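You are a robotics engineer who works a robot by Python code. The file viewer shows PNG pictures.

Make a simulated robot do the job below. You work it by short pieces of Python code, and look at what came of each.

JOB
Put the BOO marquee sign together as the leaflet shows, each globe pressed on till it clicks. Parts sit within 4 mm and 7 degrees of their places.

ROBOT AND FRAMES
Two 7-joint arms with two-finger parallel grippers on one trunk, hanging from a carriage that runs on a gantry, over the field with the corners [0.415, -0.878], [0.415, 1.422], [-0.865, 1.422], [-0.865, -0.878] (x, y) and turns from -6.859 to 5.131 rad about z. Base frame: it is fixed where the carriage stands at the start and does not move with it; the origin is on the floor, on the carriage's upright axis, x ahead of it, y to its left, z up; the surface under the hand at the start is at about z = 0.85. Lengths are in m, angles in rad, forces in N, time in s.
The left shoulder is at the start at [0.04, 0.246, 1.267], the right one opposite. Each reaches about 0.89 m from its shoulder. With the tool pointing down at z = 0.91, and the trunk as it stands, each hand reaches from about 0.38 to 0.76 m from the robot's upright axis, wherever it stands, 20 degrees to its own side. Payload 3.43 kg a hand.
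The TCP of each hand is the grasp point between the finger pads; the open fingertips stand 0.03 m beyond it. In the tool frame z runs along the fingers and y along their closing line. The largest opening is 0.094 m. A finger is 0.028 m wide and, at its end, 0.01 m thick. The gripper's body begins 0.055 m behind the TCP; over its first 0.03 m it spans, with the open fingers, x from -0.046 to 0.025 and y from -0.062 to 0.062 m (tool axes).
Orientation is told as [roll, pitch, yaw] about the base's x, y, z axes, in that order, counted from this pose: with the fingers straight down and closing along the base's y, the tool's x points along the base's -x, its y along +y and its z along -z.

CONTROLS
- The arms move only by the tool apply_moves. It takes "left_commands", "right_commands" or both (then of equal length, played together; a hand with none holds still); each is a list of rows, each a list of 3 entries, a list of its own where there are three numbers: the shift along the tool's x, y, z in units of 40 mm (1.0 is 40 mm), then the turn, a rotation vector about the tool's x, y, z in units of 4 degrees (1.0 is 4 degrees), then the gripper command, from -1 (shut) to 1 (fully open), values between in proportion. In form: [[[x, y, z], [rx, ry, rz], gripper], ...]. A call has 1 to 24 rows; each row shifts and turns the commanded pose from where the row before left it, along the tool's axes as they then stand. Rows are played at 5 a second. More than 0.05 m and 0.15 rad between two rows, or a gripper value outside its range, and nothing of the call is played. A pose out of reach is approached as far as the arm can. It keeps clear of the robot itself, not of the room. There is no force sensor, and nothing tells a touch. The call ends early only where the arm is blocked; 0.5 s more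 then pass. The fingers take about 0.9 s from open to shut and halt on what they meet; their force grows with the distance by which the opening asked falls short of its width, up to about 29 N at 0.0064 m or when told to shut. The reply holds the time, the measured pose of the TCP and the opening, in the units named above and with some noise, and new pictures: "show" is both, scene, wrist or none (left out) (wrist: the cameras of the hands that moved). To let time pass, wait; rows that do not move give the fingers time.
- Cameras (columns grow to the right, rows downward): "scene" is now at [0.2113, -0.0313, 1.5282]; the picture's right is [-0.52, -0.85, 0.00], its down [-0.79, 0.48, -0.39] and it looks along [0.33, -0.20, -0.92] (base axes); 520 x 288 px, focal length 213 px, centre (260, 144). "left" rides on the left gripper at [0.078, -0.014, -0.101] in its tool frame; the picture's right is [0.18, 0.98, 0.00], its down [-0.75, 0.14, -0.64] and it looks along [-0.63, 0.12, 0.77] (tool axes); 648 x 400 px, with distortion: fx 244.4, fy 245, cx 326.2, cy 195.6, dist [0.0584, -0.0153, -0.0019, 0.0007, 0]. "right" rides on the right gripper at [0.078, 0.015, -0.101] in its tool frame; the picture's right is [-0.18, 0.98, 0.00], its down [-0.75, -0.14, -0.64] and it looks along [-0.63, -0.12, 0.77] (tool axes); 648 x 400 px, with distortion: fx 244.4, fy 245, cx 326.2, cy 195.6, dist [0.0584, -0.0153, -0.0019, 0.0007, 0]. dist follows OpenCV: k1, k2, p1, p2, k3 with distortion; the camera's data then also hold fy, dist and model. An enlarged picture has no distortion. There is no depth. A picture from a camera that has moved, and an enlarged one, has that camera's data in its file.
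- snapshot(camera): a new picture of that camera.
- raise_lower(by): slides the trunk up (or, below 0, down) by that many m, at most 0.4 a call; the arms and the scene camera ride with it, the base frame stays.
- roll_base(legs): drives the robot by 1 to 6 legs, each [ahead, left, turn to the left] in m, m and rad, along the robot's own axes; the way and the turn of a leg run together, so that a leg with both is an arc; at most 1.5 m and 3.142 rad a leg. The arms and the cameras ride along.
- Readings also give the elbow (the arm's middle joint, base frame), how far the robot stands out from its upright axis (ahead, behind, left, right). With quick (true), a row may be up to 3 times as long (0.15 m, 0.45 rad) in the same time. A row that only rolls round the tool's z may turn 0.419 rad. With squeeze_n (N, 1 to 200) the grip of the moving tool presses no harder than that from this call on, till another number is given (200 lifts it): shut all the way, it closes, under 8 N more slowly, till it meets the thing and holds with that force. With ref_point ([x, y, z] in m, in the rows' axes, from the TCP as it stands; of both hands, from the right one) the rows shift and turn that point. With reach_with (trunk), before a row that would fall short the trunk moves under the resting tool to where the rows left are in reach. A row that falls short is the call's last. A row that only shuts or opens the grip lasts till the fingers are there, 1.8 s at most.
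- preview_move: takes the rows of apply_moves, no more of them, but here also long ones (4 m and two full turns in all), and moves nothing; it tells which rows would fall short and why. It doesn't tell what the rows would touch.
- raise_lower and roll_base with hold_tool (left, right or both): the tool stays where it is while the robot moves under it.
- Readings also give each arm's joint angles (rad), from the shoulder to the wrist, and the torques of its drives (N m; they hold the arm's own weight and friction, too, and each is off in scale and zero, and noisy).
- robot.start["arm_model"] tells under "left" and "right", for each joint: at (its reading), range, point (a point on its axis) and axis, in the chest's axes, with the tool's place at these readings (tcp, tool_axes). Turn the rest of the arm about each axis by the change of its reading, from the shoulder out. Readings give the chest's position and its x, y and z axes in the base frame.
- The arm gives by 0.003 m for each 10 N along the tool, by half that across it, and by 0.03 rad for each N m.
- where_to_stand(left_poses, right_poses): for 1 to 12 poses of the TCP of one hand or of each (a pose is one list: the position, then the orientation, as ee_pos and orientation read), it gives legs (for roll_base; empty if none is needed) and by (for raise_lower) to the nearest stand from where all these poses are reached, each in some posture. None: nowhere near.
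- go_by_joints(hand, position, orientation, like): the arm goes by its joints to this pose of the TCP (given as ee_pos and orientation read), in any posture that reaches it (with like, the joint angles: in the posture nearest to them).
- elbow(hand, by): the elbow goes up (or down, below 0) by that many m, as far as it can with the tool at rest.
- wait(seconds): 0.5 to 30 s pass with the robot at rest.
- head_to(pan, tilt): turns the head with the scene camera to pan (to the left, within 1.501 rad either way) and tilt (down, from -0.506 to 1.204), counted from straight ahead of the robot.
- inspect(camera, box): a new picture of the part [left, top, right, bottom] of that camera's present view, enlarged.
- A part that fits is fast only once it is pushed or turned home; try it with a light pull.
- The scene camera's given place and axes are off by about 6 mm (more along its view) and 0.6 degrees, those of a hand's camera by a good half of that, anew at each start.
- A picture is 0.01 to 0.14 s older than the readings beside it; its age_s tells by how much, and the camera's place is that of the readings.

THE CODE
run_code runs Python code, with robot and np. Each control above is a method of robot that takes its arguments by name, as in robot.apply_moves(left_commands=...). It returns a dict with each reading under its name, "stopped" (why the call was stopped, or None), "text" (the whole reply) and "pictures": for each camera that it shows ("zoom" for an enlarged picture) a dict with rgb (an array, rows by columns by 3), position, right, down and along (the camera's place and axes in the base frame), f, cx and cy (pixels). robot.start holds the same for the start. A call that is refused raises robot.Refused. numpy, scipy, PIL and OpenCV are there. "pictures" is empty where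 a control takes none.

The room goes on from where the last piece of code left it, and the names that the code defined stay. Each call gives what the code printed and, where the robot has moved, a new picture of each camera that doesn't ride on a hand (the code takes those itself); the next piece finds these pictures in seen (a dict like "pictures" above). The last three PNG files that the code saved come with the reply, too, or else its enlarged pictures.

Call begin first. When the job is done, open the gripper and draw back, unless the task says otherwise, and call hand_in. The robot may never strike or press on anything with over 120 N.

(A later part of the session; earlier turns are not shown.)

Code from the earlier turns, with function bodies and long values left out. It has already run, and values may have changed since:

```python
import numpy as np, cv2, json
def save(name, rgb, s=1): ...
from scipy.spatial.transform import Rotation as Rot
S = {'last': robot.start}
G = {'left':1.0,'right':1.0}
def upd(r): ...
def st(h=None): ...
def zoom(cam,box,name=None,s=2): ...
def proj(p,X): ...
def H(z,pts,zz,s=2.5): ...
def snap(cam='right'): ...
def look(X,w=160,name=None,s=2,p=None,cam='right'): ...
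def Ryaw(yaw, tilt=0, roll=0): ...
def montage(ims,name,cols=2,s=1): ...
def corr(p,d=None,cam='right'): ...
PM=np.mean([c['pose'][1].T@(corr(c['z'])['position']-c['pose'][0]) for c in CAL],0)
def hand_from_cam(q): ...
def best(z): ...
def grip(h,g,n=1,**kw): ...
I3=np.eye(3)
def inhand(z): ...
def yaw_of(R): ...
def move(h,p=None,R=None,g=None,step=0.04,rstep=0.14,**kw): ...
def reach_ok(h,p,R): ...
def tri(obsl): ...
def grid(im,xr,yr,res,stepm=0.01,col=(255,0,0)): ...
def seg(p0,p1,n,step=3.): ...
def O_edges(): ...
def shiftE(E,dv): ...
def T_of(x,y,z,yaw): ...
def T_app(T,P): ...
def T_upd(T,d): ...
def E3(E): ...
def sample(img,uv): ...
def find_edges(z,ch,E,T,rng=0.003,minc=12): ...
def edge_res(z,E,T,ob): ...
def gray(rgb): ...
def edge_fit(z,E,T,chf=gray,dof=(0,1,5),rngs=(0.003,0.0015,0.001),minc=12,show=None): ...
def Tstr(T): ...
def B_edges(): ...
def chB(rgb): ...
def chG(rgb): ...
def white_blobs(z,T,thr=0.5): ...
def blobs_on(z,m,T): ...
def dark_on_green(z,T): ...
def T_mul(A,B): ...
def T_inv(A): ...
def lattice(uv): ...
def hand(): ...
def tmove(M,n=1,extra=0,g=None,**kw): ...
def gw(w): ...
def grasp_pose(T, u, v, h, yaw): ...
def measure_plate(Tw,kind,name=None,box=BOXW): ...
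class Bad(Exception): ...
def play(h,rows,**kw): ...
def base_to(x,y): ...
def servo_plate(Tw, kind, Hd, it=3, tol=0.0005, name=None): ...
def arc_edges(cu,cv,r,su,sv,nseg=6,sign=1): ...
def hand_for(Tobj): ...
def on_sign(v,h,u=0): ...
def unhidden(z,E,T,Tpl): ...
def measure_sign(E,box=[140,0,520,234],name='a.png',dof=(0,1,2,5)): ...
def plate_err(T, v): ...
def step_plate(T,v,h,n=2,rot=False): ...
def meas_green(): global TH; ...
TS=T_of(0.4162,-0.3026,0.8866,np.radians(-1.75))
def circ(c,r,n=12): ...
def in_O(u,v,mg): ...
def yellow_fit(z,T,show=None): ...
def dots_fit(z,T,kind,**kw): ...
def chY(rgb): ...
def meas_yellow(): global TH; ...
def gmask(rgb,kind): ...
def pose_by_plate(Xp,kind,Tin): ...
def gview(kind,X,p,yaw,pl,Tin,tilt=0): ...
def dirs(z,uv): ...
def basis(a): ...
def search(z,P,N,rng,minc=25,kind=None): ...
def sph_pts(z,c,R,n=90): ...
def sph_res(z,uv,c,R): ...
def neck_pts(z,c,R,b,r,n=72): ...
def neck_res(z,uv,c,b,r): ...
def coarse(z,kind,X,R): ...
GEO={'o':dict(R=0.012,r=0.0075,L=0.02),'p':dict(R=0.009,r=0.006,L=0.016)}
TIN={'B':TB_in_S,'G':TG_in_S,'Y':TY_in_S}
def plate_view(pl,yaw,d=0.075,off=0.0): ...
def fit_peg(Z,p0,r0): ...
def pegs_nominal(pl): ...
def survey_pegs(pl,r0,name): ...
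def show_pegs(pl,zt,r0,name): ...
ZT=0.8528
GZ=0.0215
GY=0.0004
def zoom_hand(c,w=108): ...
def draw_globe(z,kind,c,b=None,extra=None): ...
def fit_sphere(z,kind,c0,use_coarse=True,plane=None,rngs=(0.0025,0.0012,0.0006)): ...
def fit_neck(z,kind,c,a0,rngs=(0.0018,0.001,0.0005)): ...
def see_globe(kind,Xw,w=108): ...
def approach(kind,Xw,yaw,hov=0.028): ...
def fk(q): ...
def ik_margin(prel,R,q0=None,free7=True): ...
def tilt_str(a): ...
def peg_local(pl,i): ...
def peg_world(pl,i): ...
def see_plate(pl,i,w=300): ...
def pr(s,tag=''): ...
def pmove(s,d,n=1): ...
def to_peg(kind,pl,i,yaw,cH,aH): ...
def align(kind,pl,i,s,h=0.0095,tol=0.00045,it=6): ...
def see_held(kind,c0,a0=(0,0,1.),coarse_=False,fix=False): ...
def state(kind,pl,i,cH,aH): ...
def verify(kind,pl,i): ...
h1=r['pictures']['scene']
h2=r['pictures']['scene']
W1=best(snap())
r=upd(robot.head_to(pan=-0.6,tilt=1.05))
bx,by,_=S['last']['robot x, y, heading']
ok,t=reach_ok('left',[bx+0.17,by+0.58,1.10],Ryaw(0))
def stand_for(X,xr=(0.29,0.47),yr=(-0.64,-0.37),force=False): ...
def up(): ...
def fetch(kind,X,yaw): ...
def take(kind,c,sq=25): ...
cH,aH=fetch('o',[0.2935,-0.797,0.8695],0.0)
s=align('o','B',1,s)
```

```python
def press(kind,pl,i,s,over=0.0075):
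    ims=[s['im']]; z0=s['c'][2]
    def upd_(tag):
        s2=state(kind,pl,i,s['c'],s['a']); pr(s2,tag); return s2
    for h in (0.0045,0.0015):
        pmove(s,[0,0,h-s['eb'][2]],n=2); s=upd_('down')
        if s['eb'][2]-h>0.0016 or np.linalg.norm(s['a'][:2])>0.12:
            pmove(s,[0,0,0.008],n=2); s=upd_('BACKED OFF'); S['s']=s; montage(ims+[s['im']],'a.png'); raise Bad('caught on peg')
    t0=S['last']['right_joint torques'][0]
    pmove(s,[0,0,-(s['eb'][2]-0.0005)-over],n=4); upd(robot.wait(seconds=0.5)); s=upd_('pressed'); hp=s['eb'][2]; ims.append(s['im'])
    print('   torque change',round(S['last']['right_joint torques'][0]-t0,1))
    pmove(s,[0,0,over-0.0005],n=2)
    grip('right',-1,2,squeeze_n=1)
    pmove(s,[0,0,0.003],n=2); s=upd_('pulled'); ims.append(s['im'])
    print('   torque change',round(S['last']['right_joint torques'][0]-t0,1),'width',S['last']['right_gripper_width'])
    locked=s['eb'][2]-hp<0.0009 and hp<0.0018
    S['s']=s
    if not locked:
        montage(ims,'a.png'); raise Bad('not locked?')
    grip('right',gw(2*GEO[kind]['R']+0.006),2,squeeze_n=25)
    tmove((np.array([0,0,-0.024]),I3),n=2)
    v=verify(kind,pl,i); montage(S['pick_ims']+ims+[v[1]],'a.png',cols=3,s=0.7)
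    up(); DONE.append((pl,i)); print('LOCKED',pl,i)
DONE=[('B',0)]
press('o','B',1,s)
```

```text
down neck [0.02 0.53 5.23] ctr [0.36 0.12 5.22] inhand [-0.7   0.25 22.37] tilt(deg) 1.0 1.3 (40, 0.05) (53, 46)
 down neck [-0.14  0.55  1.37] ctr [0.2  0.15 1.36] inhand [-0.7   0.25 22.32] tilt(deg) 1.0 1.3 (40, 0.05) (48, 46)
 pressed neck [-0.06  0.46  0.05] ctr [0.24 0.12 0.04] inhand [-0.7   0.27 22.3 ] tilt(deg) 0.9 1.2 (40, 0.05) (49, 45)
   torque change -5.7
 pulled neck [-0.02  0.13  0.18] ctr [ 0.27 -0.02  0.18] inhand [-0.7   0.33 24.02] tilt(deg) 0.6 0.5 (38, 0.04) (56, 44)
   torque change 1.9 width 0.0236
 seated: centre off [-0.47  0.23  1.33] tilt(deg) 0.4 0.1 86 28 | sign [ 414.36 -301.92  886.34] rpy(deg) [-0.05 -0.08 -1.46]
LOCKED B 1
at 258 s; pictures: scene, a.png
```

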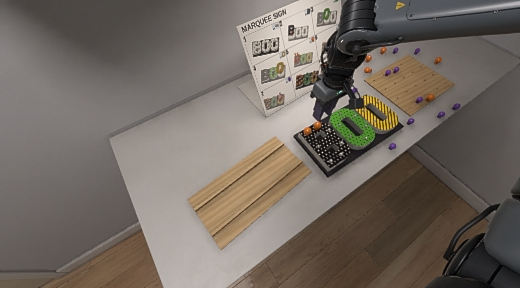

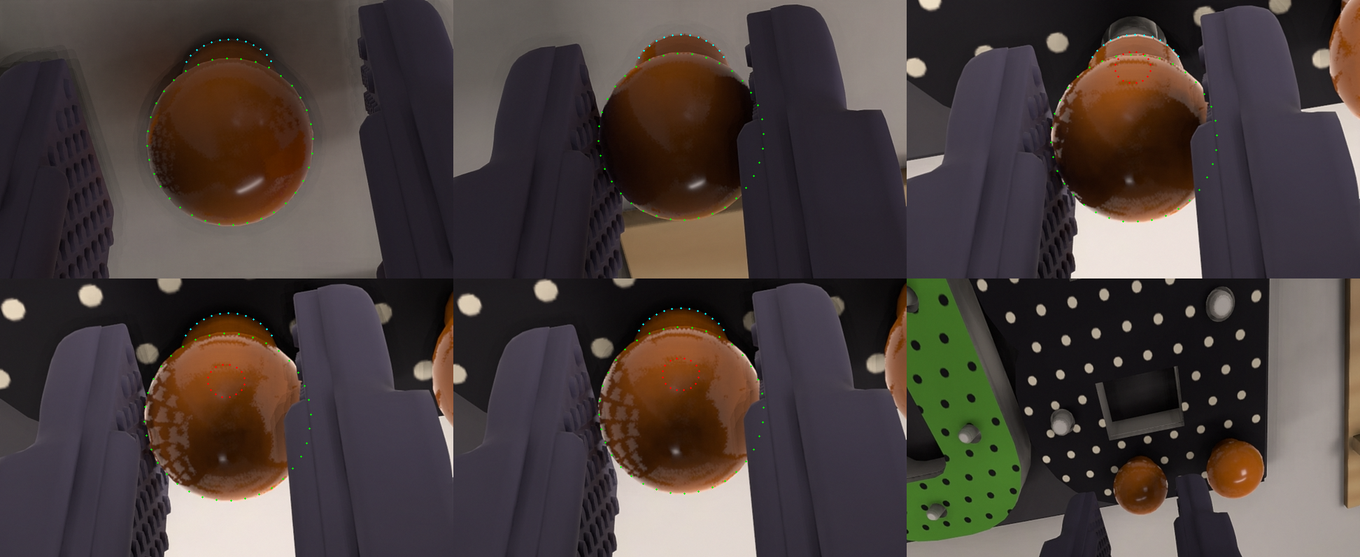

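```python
def verify(kind,pl,i):
    global TS
    T,q,zp=see_plate(pl,i); g=GEO[kind]; c0=T_app(T,peg_local(pl,i)+[0,0,g['L']]); z=zoom_hand(c0)
    c,n=fit_sphere(z,kind,c0,False); a,m=fit_neck(z,kind,c,T[1]@[0,0,-1.])
    e=T_app(T_inv(T),c)-peg_local(pl,i)-[0,0,g['L']]; Tn=T_mul(T_mul(hand(),T),T_inv(TIN[pl]))
    print(' seated: centre off',np.round(e*1000,2),tilt_str(T[1].T@a),n,m,'| sign',Tstr(Tn))
    ya=lambda T_:np.arctan2(T_[1][1,0],T_[1][0,0])
    if np.linalg.norm(Tn[0]-TS[0])<0.005: TS=T_of(*(0.7*TS[0][:2]+0.3*Tn[0][:2]),TS[0][2],0.7*ya(TS)+0.3*ya(Tn))
    return draw_globe(z,kind,c,c+g['L']*a),zp['rgb']
def put(kind,pl,i,yaw,cH,aH):
    s=to_peg(kind,pl,i,yaw,cH,aH); S['s']=s
    assert np.linalg.norm(s['eb'][:2])<0.0045 and s['q'][0]>=14 and s['q'][-1]<0.2 and np.linalg.norm(s['a'][:2])<0.08
    s=align(kind,pl,i,s,tol=0.00055); S['s']=s
    e=0.5*(s['eb']+s['ec']); assert np.linalg.norm(e[:2])<0.0009
    press(kind,pl,i,s)
def cycle(kind,X,yp,pl,i,yaw):
    cH,aH=fetch(kind,X,yp); S['held']=(cH,aH); put(kind,pl,i,yaw,cH,aH)
cycle('o',[0.3522,-0.6513,0.873],1.21,'B',2,0.0)
```

```text
base [0.027, -0.0491, 0.01]
globe at [ 350.9 -652.9  877.2] axis [ 0.05  0.09 -0.99] (77, 0)
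globe at [ 349.4 -652.4  876.5] axis [-0.01  0.01 -1.  ] (77, 21) in hand [ 1.65  1.22 43.8 ]
 pre-grip err [-0.39 -1.08 -0.66] tilt(deg) -0.0 -0.1 (68, 43)
 pre-grip err [-0.31 -1.33 -0.75] tilt(deg) -0.0 -0.2 (68, 42)
 pre-grip err [ 0.44 -0.    0.42] tilt(deg) -0.1 -0.1 (69, 41)
 lifted [ 0.44  0.53 21.68] tilt(deg) -0.7 -0.3 (59, 40) 0.0218
base [0.0309, 0.1806, 0.007]
 hover neck [ 2.12 -1.7  19.73] ctr [ 1.97 -1.9  19.73] inhand [ 0.44  0.5  21.95] tilt(deg) -0.5 0.6 (47, 0.05) (54, 35)
 align neck [-0.53  0.65  9.39] ctr [-0.45  0.48  9.39] inhand [ 0.44  0.55 21.63] tilt(deg) 0.2 0.6 (44, 0.06) (57, 43)
 align neck [-0.14  0.76  9.8 ] ctr [-0.08  0.61  9.8 ] inhand [ 0.44  0.54 21.69] tilt(deg) 0.2 0.5 (44, 0.06) (65, 42)
 align neck [-0.06  0.77  9.88] ctr [-0.02  0.6   9.88] inhand [ 0.44  0.52 21.68] tilt(deg) 0.2 0.5 (44, 0.06) (60, 42)
 align neck [-0.03  0.77  9.9 ] ctr [0.   0.62 9.9 ] inhand [ 0.44  0.54 21.69] tilt(deg) 0.2 0.5 (44, 0.06) (64, 42)
 align neck [ 0.18 -0.25  9.12] ctr [ 0.23 -0.43  9.12] inhand [ 0.44  0.52 21.68] tilt(deg) 0.2 0.6 (44, 0.06) (58, 40)
 down neck [-0.12  0.1   4.39] ctr [-0.02 -0.1   4.39] inhand [ 0.44  0.51 21.65] tilt(deg) 0.4 0.6 (42, 0.05) (51, 44)
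 down neck [-0.08  0.21  1.82] ctr [-0.09  0.01  1.82] inhand [ 0.44  0.48 21.68] tilt(deg) 0.1 0.7 (42, 0.05) (48, 41)
 pressed neck [-0.2   0.19  1.43] ctr [-0.1   0.09  1.43] inhand [ 0.44  0.52 21.6 ] tilt(deg) 0.3 0.2 (41, 0.05) (47, 36)
   torque change -6.3
 pulled neck [-0.57  0.25  1.56] ctr [-0.59  0.24  1.56] inhand [ 0.44  0.54 22.38] tilt(deg) -0.4 -0.1 (42, 0.05) (53, 34)
   torque change 2.0 width 0.0234
 seated: centre off [-0.57  0.25  1.83] tilt(deg) 0.1 0.0 83 31 | sign [ 414.94 -301.8   885.96] rpy(deg) [-0.11  0.09 -1.39]
LOCKED B 2
at 290 s; pictures: scene, a.png
```

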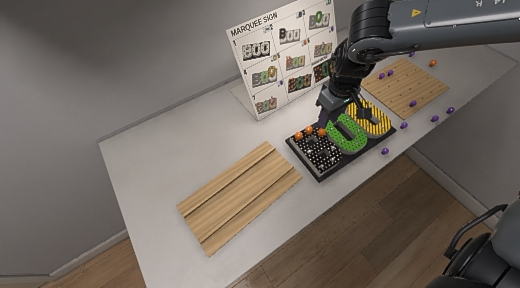

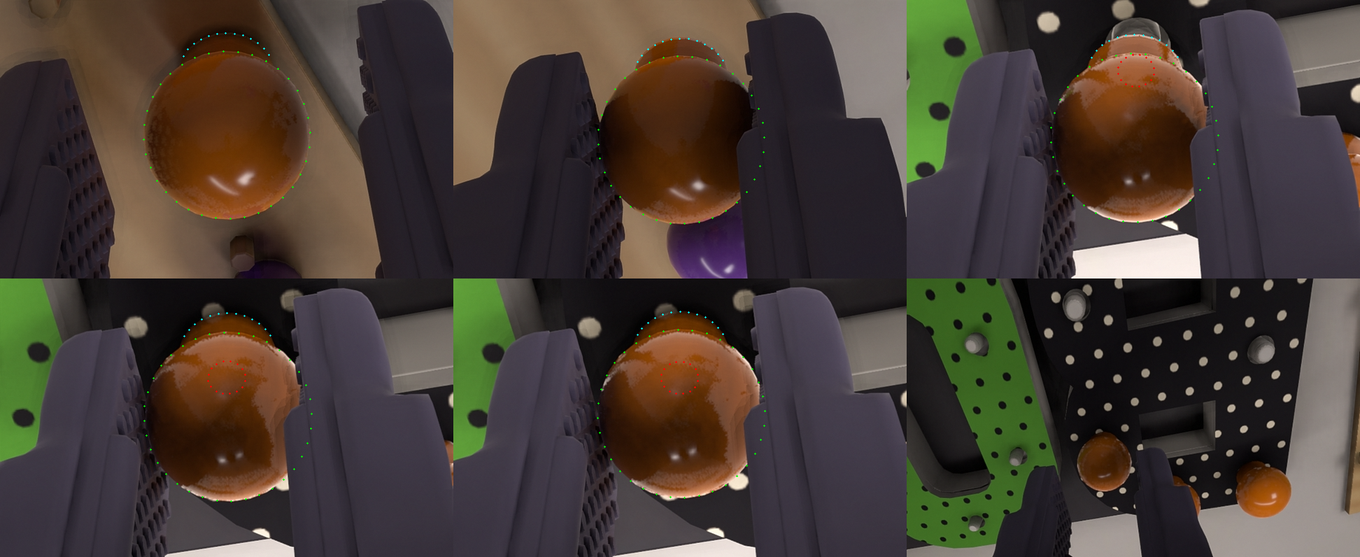

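```python
def heff(T,pl,i,c,kind):
    Ti=T_inv(T); o=T_app(Ti,PM)-peg_local(pl,i); d=T_app(Ti,c)-peg_local(pl,i)-o
    t=-(o[:2]@d[:2])/(d[:2]@d[:2]); X=o+t*d; return X[2]-GEO[kind]['L'],np.linalg.norm(X[:2])
_pr=pr
def pr(s,tag=''):
    print(' %s neck'%tag,np.round(s['eb']*1000,1),'ctr',np.round(s['ec'][:2]*1000,1),'heff %.2f'%(s['he']*1000),'cz %.1f'%(s['c'][2]*1000),tilt_str(s['a']),s['q'],s['qq'])
_state=state
def state(kind,pl,i,cH,aH):
    s=_state(kind,pl,i,cH,aH); s['he']=heff(s['T'],pl,i,s['c'],kind)[0]; return s
cycle('o',[0.459,-0.872,0.8695],0.0,'B',3,0.0)
```

```text
base [0.0255, -0.2676, 0.004]
globe at [ 460.1 -875.   870.1] axis [ 0.01  0.   -1.  ] (90, 25)
globe at [ 460.3 -875.1  869.5] axis [ 0.01  0.   -1.  ] (88, 33) in hand [ 0.49 -1.4  44.35]
 pre-grip err [-0.29 -0.28  0.11] tilt(deg) -0.1 -0.1 (82, 43)
 lifted [-0.29  0.38 21.52] tilt(deg) -0.7 -0.2 (66, 42) 0.0218
base [0.0231, 0.2497, 0.008]
 hover neck [-0.5 -0.9 19.2] ctr [-0.2 -1. ] heff 19.22 cz 21.3 tilt(deg) 0.8 0.6 (47, 0.05) (62, 42)
 align neck [ 1.1 -0.2 10.4] ctr [ 1.4 -0.3] heff 12.69 cz 21.3 tilt(deg) 0.9 0.5 (44, 0.05) (67, 45)
 align neck [-0.3  0.6  8.9] ctr [0.1 0.4] heff 8.88 cz 21.2 tilt(deg) 1.0 0.8 (46, 0.06) (58, 44)
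 down neck [-0.9 -0.1  4.2] ctr [-0.6 -0.3] heff 3.36 cz 21.3 tilt(deg) 1.0 0.6 (44, 0.06) (61, 46)
 down neck [0.  0.6 2. ] ctr [0.3 0.4] heff 2.34 cz 21.2 tilt(deg) 0.9 0.5 (44, 0.05) (64, 46)
 pressed neck [-0.2  0.4  0.9] ctr [0.1 0.3] heff 1.00 cz 21.2 tilt(deg) 0.8 0.3 (43, 0.04) (56, 46)
   torque change -4.8
 pulled neck [-0.5  0.2  1.2] ctr [-0.3  0.2] heff 0.72 cz 21.9 tilt(deg) 1.0 0.2 (44, 0.06) (55, 45)
   torque change 2.0 width 0.0235
 seated: centre off [-0.65  0.26  2.01] tilt(deg) 0.0 0.1 85 34 | sign [ 413.72 -303.3   887.25] rpy(deg) [-0.07 -0.1  -1.47]
LOCKED B 3
at 319 s; pictures: scene, a.png
```

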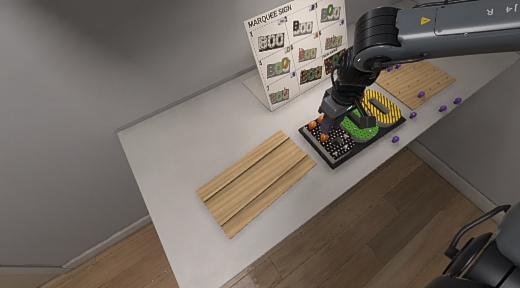

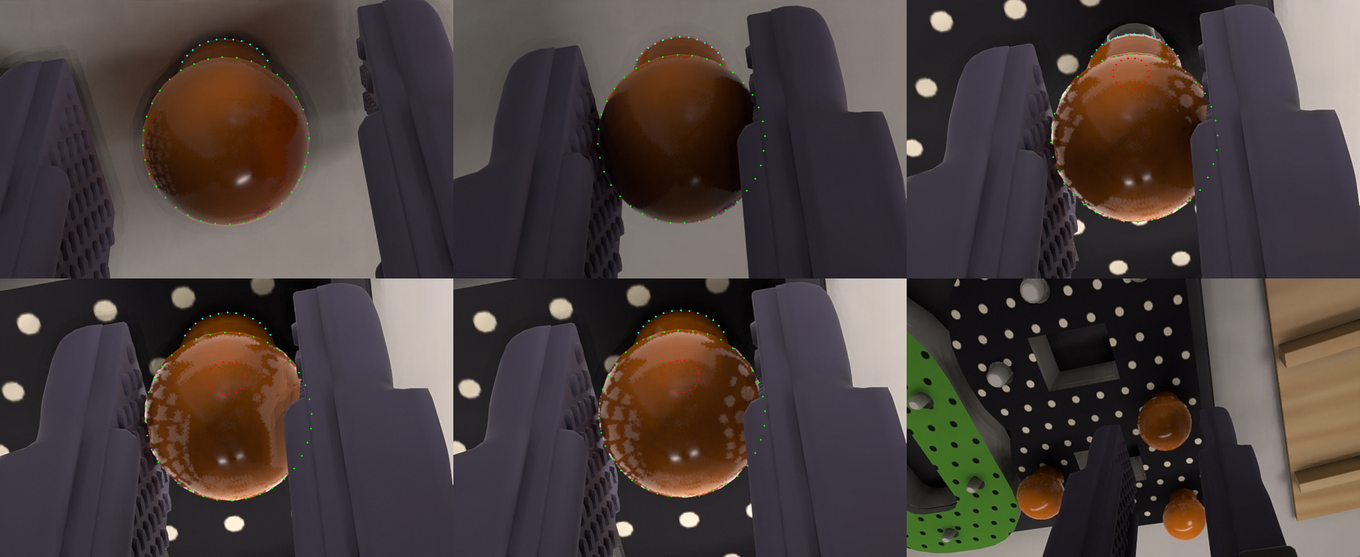

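```python
cycle('o',[0.631,-0.731,0.8695],0.0,'B',4,np.pi)
```

```text
base [0.1798, -0.1384, 0.0]
globe at [ 632.3 -734.4  870.5] axis [ 0.01  0.   -1.  ] (89, 29)
globe at [ 632.2 -734.4  869.6] axis [ 0.01  0.   -1.  ] (87, 34) in hand [ 0.39 -0.08 44.09]
 pre-grip err [ 0.71  0.34 -0.57] tilt(deg) -0.5 0.1 (83, 38)
 lifted [ 0.71  0.33 21.3 ] tilt(deg) -0.4 0.4 (65, 41) 0.0221
base [0.066, 0.1898, 0.003]
 hover neck [-2.2 -0.4 19.7] ctr [-2.5 -0.2] heff 23.39 cz 21.4 tilt(deg) 0.7 0.9 (49, 0.04) (63, 33)
 align neck [ 1.1  1.  10. ] ctr [0.6 1.2] heff 9.39 cz 21.0 tilt(deg) 1.8 0.8 (46, 0.05) (60, 45)
 align neck [ 0.6  0.3 10.1] ctr [0.1 0.5] heff 10.16 cz 21.0 tilt(deg) 1.7 0.8 (46, 0.05) (58, 42)
 align neck [ 0.6  0.4 10. ] ctr [0.1 0.5] heff 10.10 cz 21.0 tilt(deg) 1.7 0.7 (46, 0.05) (61, 42)
 align neck [ 0.  -0.5 10.1] ctr [-0.5 -0.4] heff 10.79 cz 21.0 tilt(deg) 1.7 0.7 (46, 0.05) (58, 42)
 down neck [ 0.  -0.7  4.4] ctr [-0.5 -0.5] heff 4.97 cz 21.0 tilt(deg) 1.7 0.6 (45, 0.05) (59, 44)
 down neck [0.4 0.2 1.6] ctr [0.  0.3] heff 1.67 cz 21.0 tilt(deg) 1.5 0.7 (43, 0.05) (53, 45)
 pressed neck [ 0.2 -0.   0.8] ctr [0.1 0.2] heff 0.73 cz 20.9 tilt(deg) 0.4 1.1 (43, 0.05) (50, 45)
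   torque change -4.4
 pulled neck [-0.1 -0.1  0.5] ctr [-0.3  0.1] heff 1.12 cz 22.6 tilt(deg) 0.6 1.1 (43, 0.05) (57, 43)
   torque change 1.2 width 0.0235
 seated: centre off [ 0.44 -0.09  1.66] tilt(deg) -0.4 -0.1 79 30 | sign [ 415.51 -304.38  886.62] rpy(deg) [ 0.05  0.04 -1.17]
LOCKED B 4
at 353 s; pictures: scene, a.png
```

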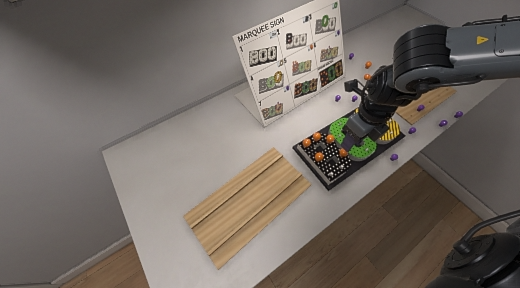

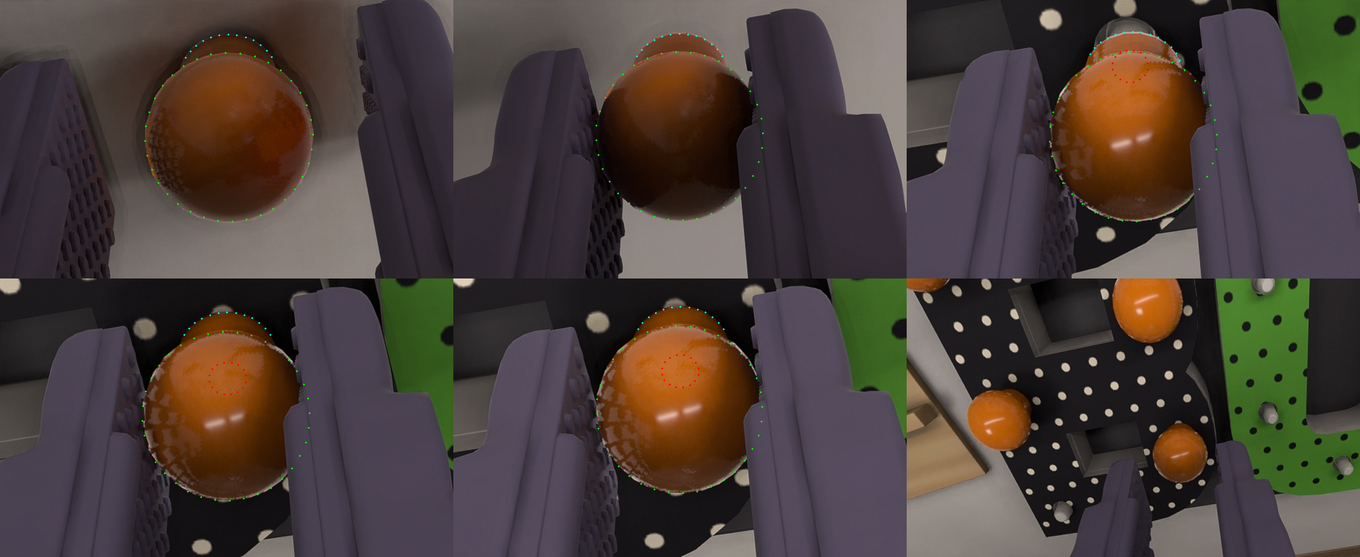

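```python
cycle('o',[0.632,-0.639,0.8695],0.0,'B',5,np.pi)
```

```text
base [0.1895, -0.0405, 0.002]
globe at [ 632.6 -639.4  869.3] axis [ 0.11 -0.   -0.99] (90, 0)
globe at [ 631.3 -639.9  870.1] axis [ 0.02  0.   -1.  ] (87, 30) in hand [ 1.    0.05 43.09]
 pre-grip err [ 0.05 -0.09  1.15] tilt(deg) -0.9 0.4 (81, 35)
 lifted [ 0.05  0.45 22.13] tilt(deg) -1.0 -0.5 (63, 41) 0.022
base [0.0397, 0.255, -0.004]
 hover neck [-0.8 -0.4 20.5] ctr [-0.9 -0.5] heff 21.69 cz 22.2 tilt(deg) 0.2 0.1 (38, 0.06) (66, 36)
 align neck [-0.   0.9  8. ] ctr [-0.1  0.9] heff 8.30 cz 22.2 tilt(deg) 0.1 0.1 (37, 0.05) (59, 41)
 align neck [-0.2  0.6  9.6] ctr [-0.2  0.5] heff 10.04 cz 22.2 tilt(deg) 0.0 -0.1 (36, 0.05) (63, 32)
 align neck [ 0.1 -0.8  9.7] ctr [ 0.1 -0.9] heff 9.34 cz 22.2 tilt(deg) 0.1 -0.0 (37, 0.05) (62, 37)
 align neck [ 0.6 -0.   9.6] ctr [ 0.6 -0. ] heff 8.75 cz 22.2 tilt(deg) 0.2 0.0 (37, 0.04) (62, 41)
 align neck [ 0.7 -0.   9.6] ctr [ 0.6 -0.1] heff 8.75 cz 22.2 tilt(deg) 0.2 -0.0 (37, 0.05) (62, 42)
 align neck [-0.7 -0.2  9.6] ctr [-0.7 -0.3] heff 10.69 cz 22.2 tilt(deg) -0.1 -0.1 (37, 0.06) (63, 30)
 down neck [-0.4 -0.2  4.2] ctr [-0.5 -0.3] heff 4.88 cz 22.3 tilt(deg) 0.1 -0.2 (35, 0.04) (53, 39)
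 down neck [-0.4 -0.3  2.3] ctr [-0.4 -0.3] heff 2.87 cz 22.2 tilt(deg) 0.1 -0.0 (35, 0.06) (62, 42)
 pressed neck [-0.1 -0.1  0.6] ctr [0.1 0. ] heff 0.45 cz 22.2 tilt(deg) -0.5 0.4 (35, 0.07) (61, 42)
   torque change -4.2
 pulled neck [-0.1 -0.1  0.7] ctr [ 0.1 -0. ] heff 0.54 cz 22.8 tilt(deg) -0.4 0.5 (34, 0.04) (64, 42)
   torque change 2.8 width 0.0236
 seated: centre off [-0.12 -0.05  0.35] tilt(deg) -0.5 -0.5 68 31 | sign [ 414.83 -303.45  886.16] rpy(deg) [-0.08  0.09 -1.41]
LOCKED B 5
at 390 s; pictures: scene, a.png
```

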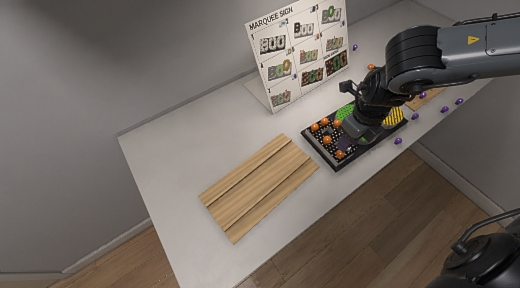

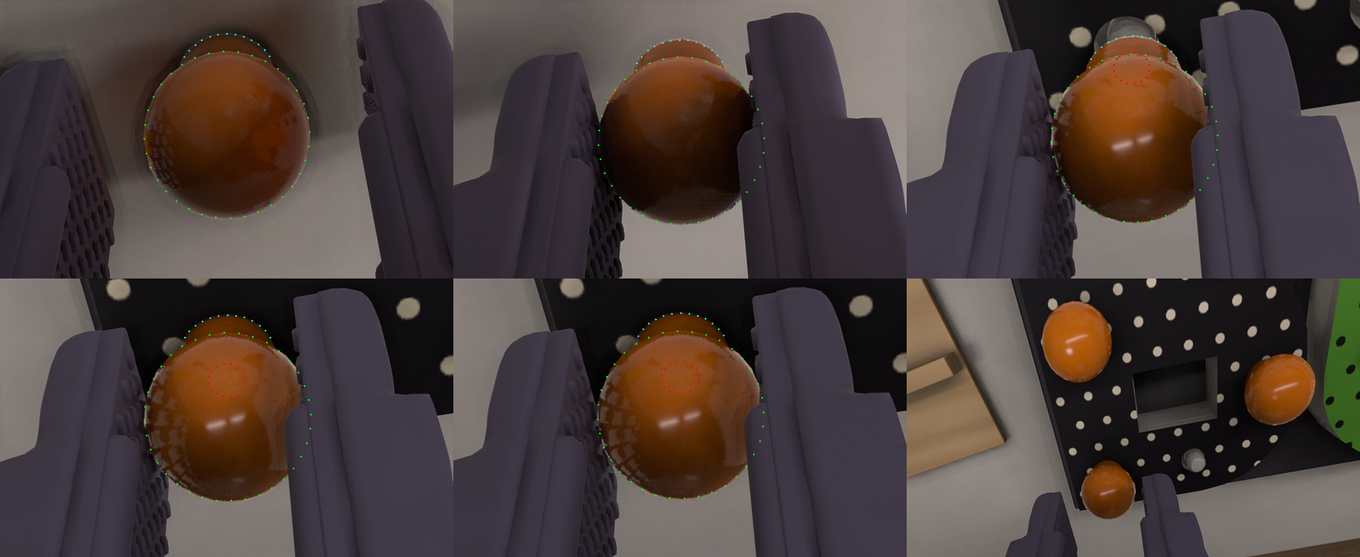

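```python
XL=np.array([0.585,-0.585,0.8645])
stand_for(XL,force=True)
LV=[]
G['right']=1.0
for p,yaw in (([0.53,-0.585,0.95],0.0),([0.585,-0.61,0.95],1.57),([0.585,-0.585,0.95],3.14)):
    ok,t=reach_ok('right',p,Ryaw(yaw))
    if not ok: print(t); continue
    move('right',p,Ryaw(yaw)); LV.append(best(look(XL,108)))
montage([z['rgb'] for z in LV],'a.png'); st('right')
```

```text
base [0.1372, 0.0181, -0.003]
right [ 0.585  -0.5837  0.9514] [0.002 0.    3.131] w 0.0938 q [-0.637, 2.384, -0.215, 1.538, -0.548, 0.651, -1.026] elb [0.3473, -0.4726, 1.3761]
t 405.2 base [0.1373, 0.0177, -0.003] chest [0.1414, 0.0131, 1.2002]
at 405 s; pictures: scene, a.png
```

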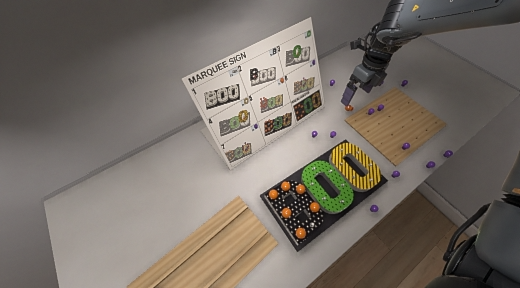

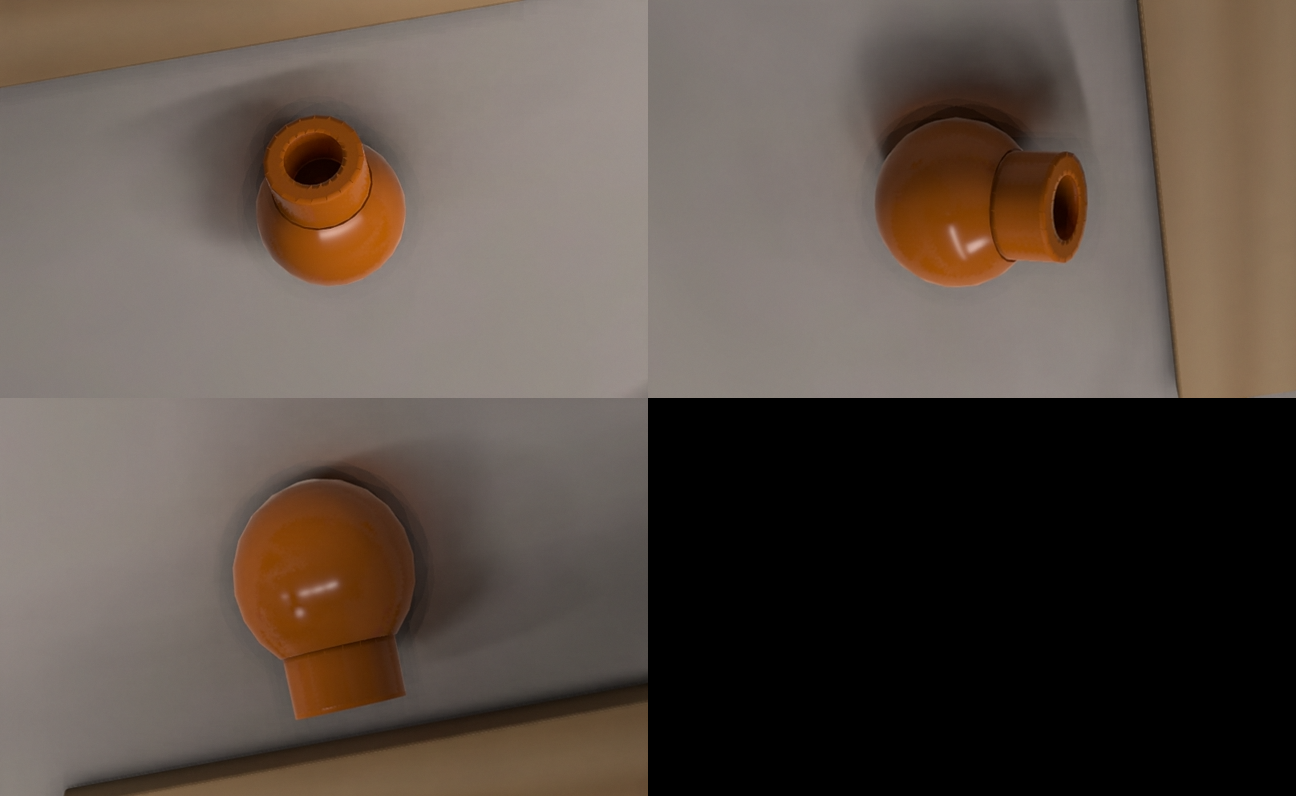

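```python
cs=[(331,211),(960-648,202),(324,575-398)]; bs=[(313,158),(1066-648,208),(351,707-398)]
cL,e1=tri([(z,*p) for z,p in zip(LV,cs)]); print(cL,e1)
CS=[]
for z,p in zip(LV,cs):
    d=dirs(z,np.array([p],float))[0]; c,n=fit_sphere(z,'o',z['position']+d*np.linalg.norm(cL-z['position']),False); CS.append(c); print(c,n)
cL=np.mean(CS,0)
Zs=[dict(z,position=z['position']+cL-c) for z,c in zip(LV,CS)]
bL,e2=tri([(z,*p) for z,p in zip(Zs,bs)]); aL=(bL-cL); print(bL,e2,np.linalg.norm(aL)); aL/=np.linalg.norm(aL)
print(cL,aL,'elev',np.degrees(np.arcsin(aL[2])),'azim',np.degrees(np.arctan2(aL[1],aL[0])))
```

```text
[ 0.5879 -0.5847  0.8629] 0.00032509068560843905
[ 0.5876 -0.5847  0.8635] 71
[ 0.5879 -0.5857  0.8644] 73
[ 0.5891 -0.5849  0.866 ] 72
[ 0.5729 -0.5857  0.872 ] 6.0804647682040354e-05 0.016964206077174967
[ 0.5882 -0.5851  0.8646] [-0.9008 -0.0345  0.4329] elev 25.653804830519086 azim -177.8064651051976
at 405 s; pictures: none, as the robot has not moved
```

```python
def Rlean(yaw,lean):
    # lean>0: hand body leans away from robot (+x), fingers point back toward -x
    return Rot.from_rotvec([0,lean,0]).as_matrix()@Ryaw(yaw)
print(Rlean(np.pi,0.5)[:,2])
for relx,rely in ((0.33,-0.5),(0.38,-0.5),(0.43,-0.5),(0.33,-0.58),(0.38,-0.58)):
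    out=[]
    for lean in (-0.75,0,0.6):
        R=Rlean(np.pi,lean); p=np.array([relx,rely,0.866-1.2])-R@np.array([0,0,0.0235])
        m,q=ik_margin(p,R,[-0.6,2.2,0.2,1.8,-0.8,0.4,-0.8]); out.append((round(m,2),np.round(q,1).tolist()))
    print(relx,rely,out)
```

```text
[-0.4794  0.     -0.8776]
0.33 -0.5 [(np.float64(0.21), [0.1, 2.1, -1.3, 2.3, 0.4, -0.3, -1.5]), (np.float64(0.46), [-0.3, 2.0, -0.3, 2.1, -0.9, 0.1, -1.0]), (np.float64(0.14), [-1.0, 2.4, 0.2, 1.6, -1.2, 0.7, -1.1])]
0.38 -0.5 [(np.float64(0.29), [0.1, 2.0, -1.1, 2.2, 0.2, -0.3, -1.4]), (np.float64(0.53), [-0.5, 2.0, 0.0, 1.9, -0.9, 0.2, -1.0]), (np.float64(0.02), [-1.1, 2.5, 0.2, 1.4, -1.2, 0.9, -1.2])]
0.43 -0.5 [(np.float64(0.38), [0.2, 1.9, -0.9, 2.1, -0.0, -0.3, -1.4]), (np.float64(0.4), [-0.7, 2.1, 0.2, 1.8, -0.9, 0.3, -1.0]), (np.float64(-0.11), [-1.3, 2.7, 0.1, 1.1, -1.1, 1.1, -1.3])]
0.33 -0.58 [(np.float64(0.42), [0.5, 2.1, -1.5, 2.1, 0.2, -0.0, -1.5]), (np.float64(0.56), [-0.2, 2.0, -0.4, 1.8, -0.9, 0.3, -1.2]), (np.float64(0.09), [-1.1, 2.4, 0.0, 1.4, -1.1, 0.8, -1.3])]
0.38 -0.58 [(np.float64(0.49), [1.0, 2.0, -1.6, 2.0, -0.2, -0.1, -1.6]), (np.float64(0.55), [-0.5, 2.0, -0.1, 1.7, -0.9, 0.3, -1.2]), (np.float64(-0.04), [-1.2, 2.6, -0.1, 1.2, -1.0, 1.0, -1.3])]
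at 405 s; pictures: none, as the robot has not moved
```

```python
def see_sphere(c0,kind='o',use_coarse=False,w=108):
    z=zoom_hand(c0,w); c,n=fit_sphere(z,kind,c0,use_coarse); return c,n,z
def servo_sphere(c0,goal,tol=(0.001,0.0006,0.001),it=4,first_n=3):
    c=c0
    for k in range(it+1):
        e=c-goal
        if k>0 and (np.all(abs(e)<tol) or k==it): break
        tmove((e*(1 if k==0 else 0.6),I3),n=first_n if k==0 else 1)
        c,n,z=see_sphere(goal if k==0 else c); print('  sphere err',np.round((c-goal)*1000,2),n)
        assert n>40 and np.linalg.norm(c-goal)<0.004
    save('a.png',draw_globe(z,'o',c)); return c
yawL=np.pi+0.038; R=Ryaw(yawL); goal=np.array([-0.0055,GY,0.024])
move('right',cL-R@(goal+[0,0,0.03]),R,g=gw(0.04))
c,n,z=see_sphere(T_app(T_inv(hand()),cL)); print(c,n,T_app(hand(),c))
c=servo_sphere(c,goal)
```

```text
[-0.0018  0.0005  0.0525] 72 [ 0.5895 -0.5848  0.8649]
  sphere err [-2.24  0.56  1.87] 72
  sphere err [-0.34 -0.63  1.11] 70
  sphere err [-0.39 -0.54  1.02] 70
  sphere err [-1.    0.34  0.05] 70
at 409 s; pictures: scene, a.png
```

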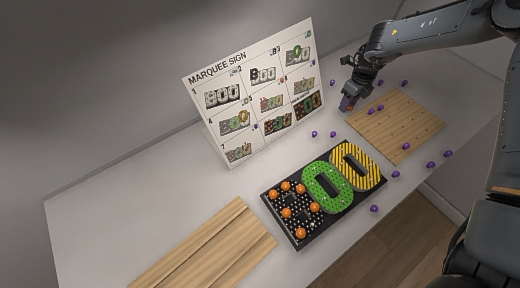

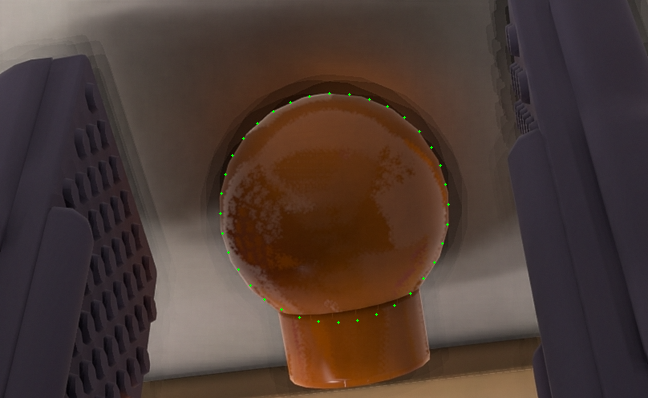

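```python
def draw_full(z,c,a,kind='o'):
    g=GEO[kind]; im=draw_globe(z,kind,c); e1,e2=basis(a); t=np.arange(36)*np.pi/18; N=np.outer(np.cos(t),e1)+np.outer(np.sin(t),e2)
    for Lx,col in ((g['L'],(0,255,255)),(np.sqrt(g['R']**2-g['r']**2),(255,255,0))):
        for u,v in proj(z,c+Lx*a+g['r']*N): cv2.circle(im,(int(round(u)),int(round(v))),1,col,-1)
    return im
aHand=hand()[1].T@aL; x0=c[0]
grip('right',-1,1,squeeze_n=4); grip('right',-1,2,squeeze_n=16)
tmove((np.array([0,0,-0.03]),I3),n=3)
z=zoom_hand(c); c[1]=GY; c,n=fit_sphere(z,'o',c,False,plane=(c,np.array([1.,0,0]),8000)); print(c,n,S['last']['right_gripper_width'],aHand)
z=zoom_hand(c+0.004*aHand); save('a.png',draw_full(z,c,aHand),2); cH=c
```

```text
[-0.0065  0.0004  0.0241] 54 0.0226 [-0.9006  0.0011 -0.4347]
at 415 s; pictures: scene, a.png
```

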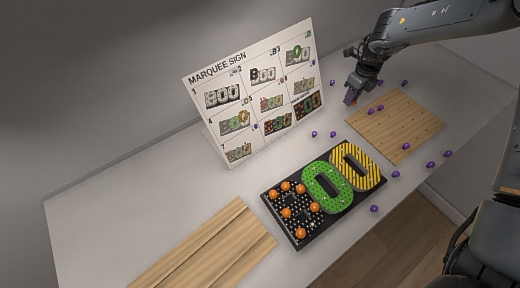

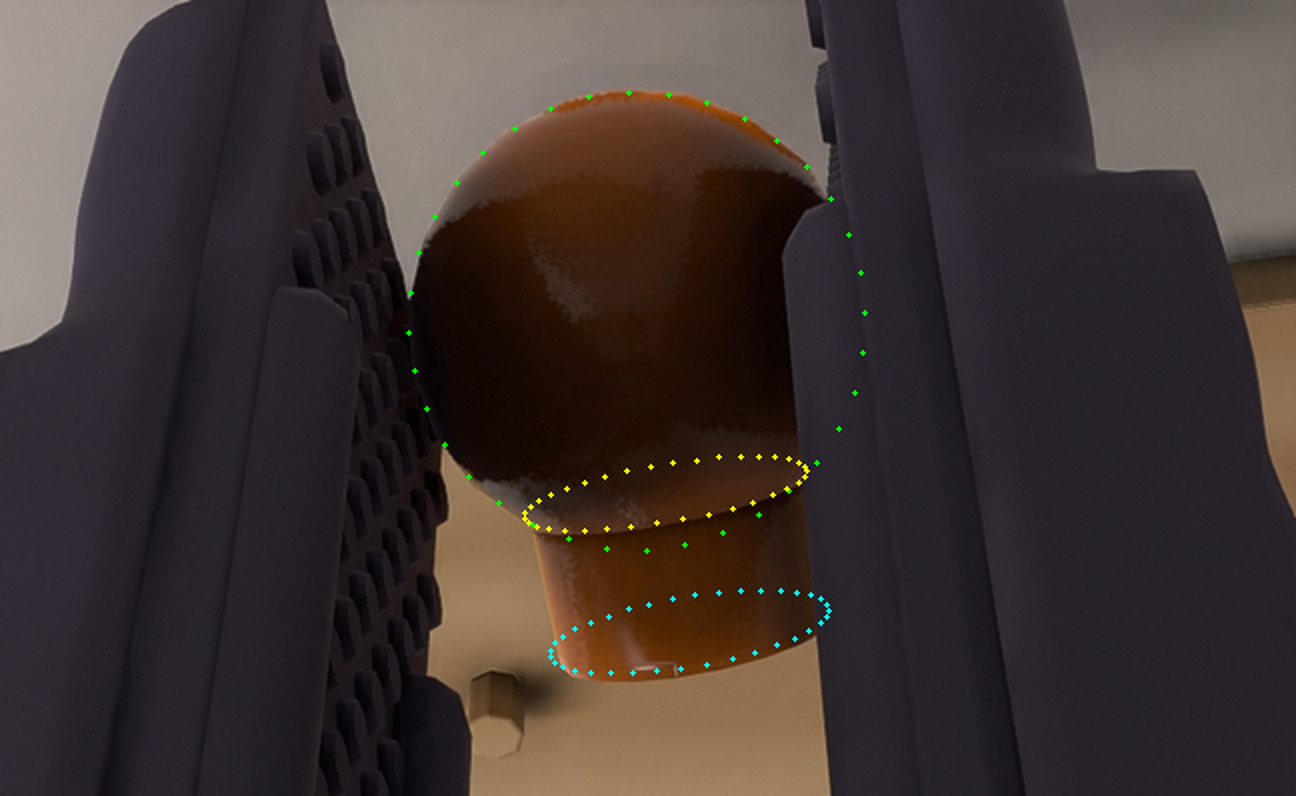

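```python
up(); move('right',[0.50,-0.49,0.99],Ryaw(np.pi))
base_to(0.07,-0.42); st('right'); print(S['last']['stands out'])
PL=np.array([0.42,-0.93,ZT+0.0118])
R1=Rlean(np.pi,-np.radians(41)); print('axis then',R1@aHand)
def hand_at(Pc,R,c): return np.array(Pc)-R@c
tgt=hand_at(PL+[0,0,0.06],R1,cH); ok,t=reach_ok('right',tgt,R1); print(t)
assert ok
move('right',tgt,R1,rstep=0.1); st('right'); print(S['last']['stands out'])
move('right',hand_at(PL+[0,0,0.008],R1,cH),R1,step=0.02); st('right')
z=zoom_hand(cH+0.004*aHand); save('a.png',draw_full(z,cH,aHand))
r=upd(robot.head_to(pan=-1.1,tilt=0.9)); sc=r['pictures']['scene']; u,v=proj(sc,PL)[0]; zoom('scene',[u-44,v-34,u+44,v+15],'b.png')
print('centre',T_app(hand(),cH),hand()[1]@aHand)
```

```text
right [ 0.4345 -0.9342  0.9906] [-0.005 -0.003 -3.135] w 0.0226 q [-0.192, 2.307, -0.253, 2.023, -0.815, 0.452, -0.972] elb [0.1843, -0.9299, 1.4092]
t 419.5 base [0.0743, -0.4291, -0.003] chest [0.0719, -0.4292, 1.2002]
[0.469, 0.171, 0.642, 0.578]
axis then [-0.9649 -0.0011 -0.2627]
every row is in reach
right [ 0.4094 -0.9324  0.947 ] [ 0.003  0.722 -3.138] w 0.0226 q [0.431, 2.19, -1.199, 2.356, -0.017, -0.195, -1.36] elb [0.049, -0.9703, 1.3603]
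t 421.6 base [0.0742, -0.4296, -0.003] chest [0.0723, -0.4304, 1.1992]
[0.369, 0.171, 0.642, 0.61]
right [ 0.4096 -0.929   0.8947] [-0.004  0.713  3.137] w 0.0226 q [0.394, 2.047, -1.272, 2.29, 0.054, -0.264, -1.449] elb [0.0671, -0.9892, 1.3223]
t 422.9 base [0.0742, -0.4296, -0.003] chest [0.0721, -0.4303, 1.1992]
centre [ 0.4205 -0.9294  0.8724] [-0.9655  0.0016 -0.2602]
at 424 s; pictures: scene, a.png, b.png
```

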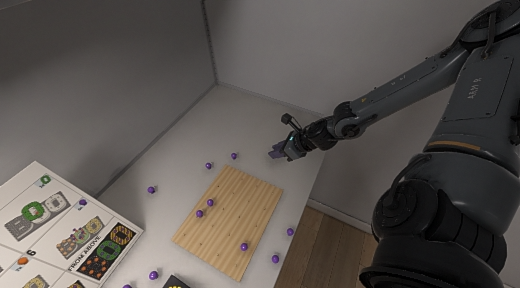

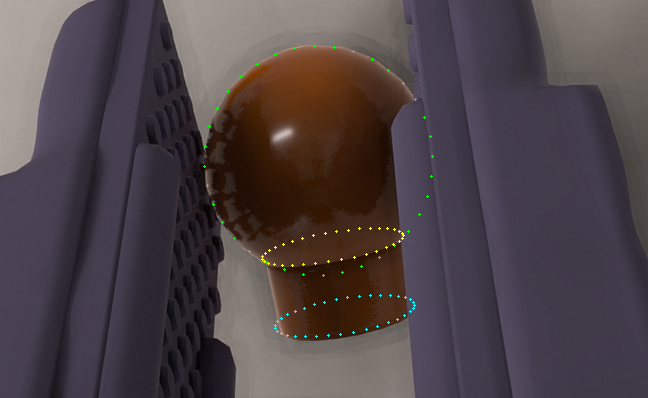

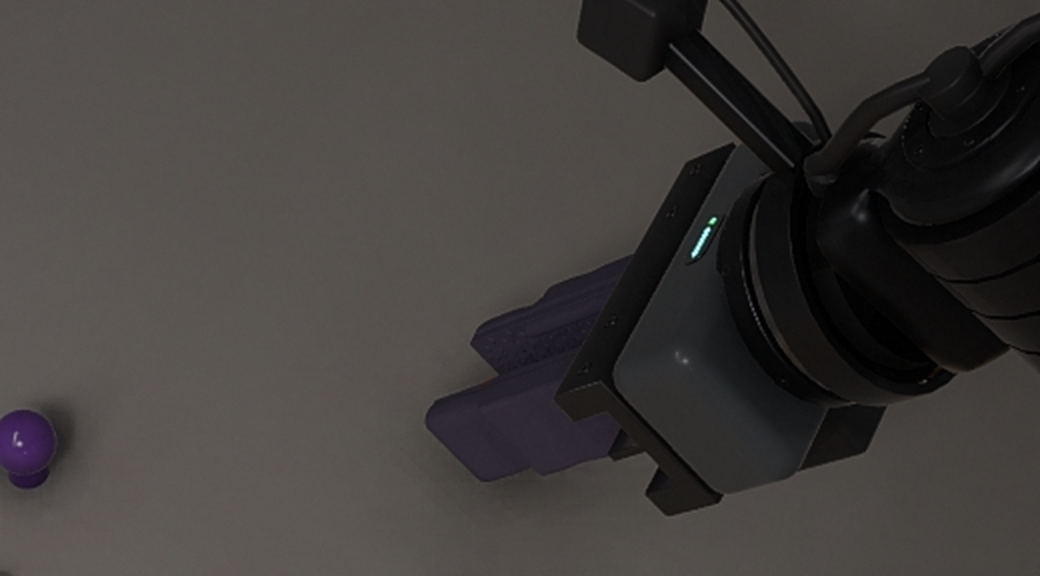

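```python
def wmove(d,n=1): tmove((hand()[1].T@np.array(d,float),I3),n=n)
def lower_to_touch(c,h0,steps):
    cum=0
    for dz in steps:
        wmove([0,0,-dz]); cum+=dz
        zz=[T_app(hand(),c)[2]]; tq=[]
        for k in range(2):
            upd(robot.wait(seconds=0.5)); tq.append(S['last']['right_joint torques'])
        zc=T_app(hand_from_cam(corr(snap())),c)[2]
        print('cum %.1f  height by reading %.1f, by camera %.1f'%(cum*1000,(zz[0]-h0)*1000,(zc-h0)*1000),np.round(np.mean(tq,0),1))
lower_to_touch(cH,PL[2],[0.004,0.0015,0.001,0.001,0.001,0.001])
```

```text
cum 4.0  height by reading 4.3, by camera 4.5 [ 3.8 15.3  6.2  0.7  1.3 -0.1  0.1]
cum 5.5  height by reading 2.5, by camera 3.2 [ 3.7 15.4  6.3  0.8  1.3 -0.1  0.1]
cum 6.5  height by reading 1.7, by camera 1.1 [ 3.8 15.   6.4  0.8  1.3 -0.1  0.1]
cum 7.5  height by reading -0.3, by camera 0.4 [ 3.7 15.4  6.3  0.9  1.3 -0.1  0.1]
cum 8.5  height by reading -1.2, by camera 0.1 [ 3.8 15.1  6.1  0.8  1.3 -0.1  0.1]
cum 9.5  height by reading -0.8, by camera -2.1 [ 3.4 14.9  5.7  0.8  1.1 -0.1  0.1]
at 433 s; pictures: scene
```

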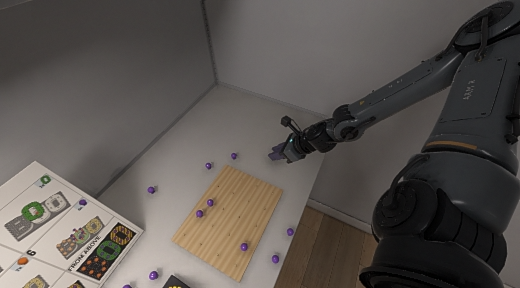

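```python
grip('right',-1,2,squeeze_n=1)
grip('right',gw(0.034),2,squeeze_n=25); upd(robot.wait(seconds=1.0))
c,n,z=see_sphere(cH); print(c,n); i1=draw_full(z,c,aHand)
wmove([0,0,0.03],n=3); upd(robot.wait(seconds=1.0))
c2,n,z=see_sphere(T_app(T_inv(hand()),PL),use_coarse=True); print(T_app(hand(),c2),n); cL=T_app(hand(),c2); aL=hand()[1]@aHand
montage([i1,draw_full(z,c2,aHand)],'a.png')
```

```text
[-0.0058 -0.0006  0.0225] 71
[ 0.4208 -0.9274  0.8644] 72
at 438 s; pictures: scene, a.png
```

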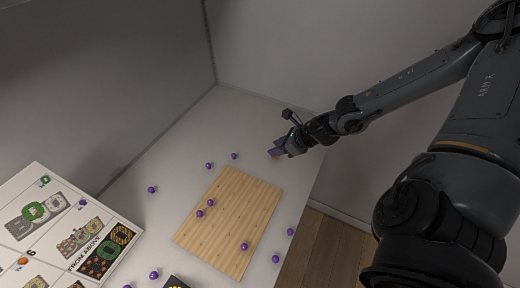

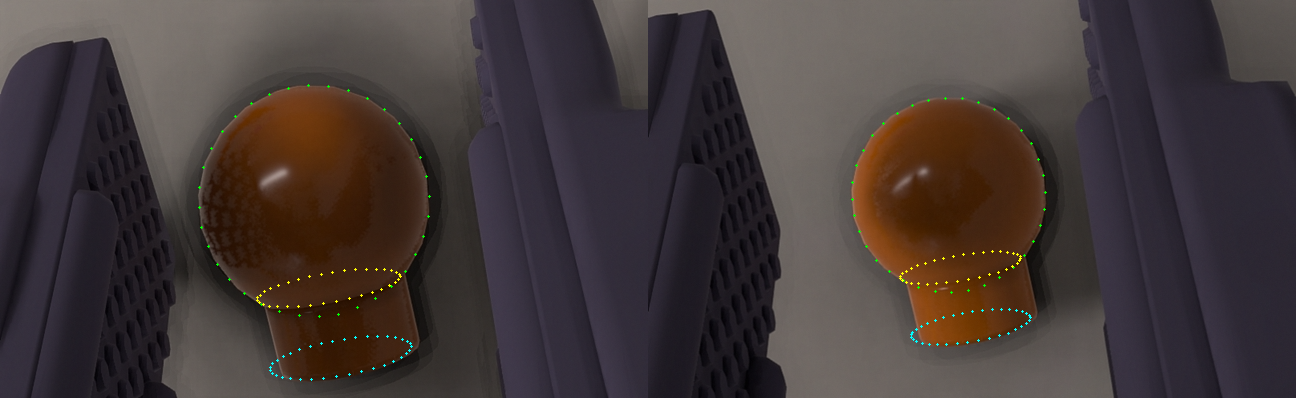

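```python
LV=[]
move('right',hand_at(PL+[0,0,0.08],R1,cH),R1)
for p,yaw in (([0.42,-0.93,0.95],3.14),([0.41,-0.965,0.94],1.57),([0.365,-0.93,0.94],0.0)):
    ok,t=reach_ok('right',p,Ryaw(yaw))
    if not ok: print(t); continue
    move('right',p,Ryaw(yaw),g=1); LV.append(best(look(cL,108)))
CS=[]
for z in LV:
    d=dirs(z,coarse(z,'o',cL,0.0118)[None])[0]; c,n=fit_sphere(z,'o',z['position']+d*np.linalg.norm(cL-z['position']),False); CS.append(c); print(c,n)
montage([draw_full(z,c,aL) for z,c in zip(LV,CS)],'a.png'); print(aL)
```

```text
[ 0.4216 -0.9264  0.8654] 80
[ 0.4213 -0.9268  0.8648] 70
[ 0.4204 -0.9248  0.8652] 68
[-0.9655  0.0016 -0.2602]
at 446 s; pictures: scene, a.png
```

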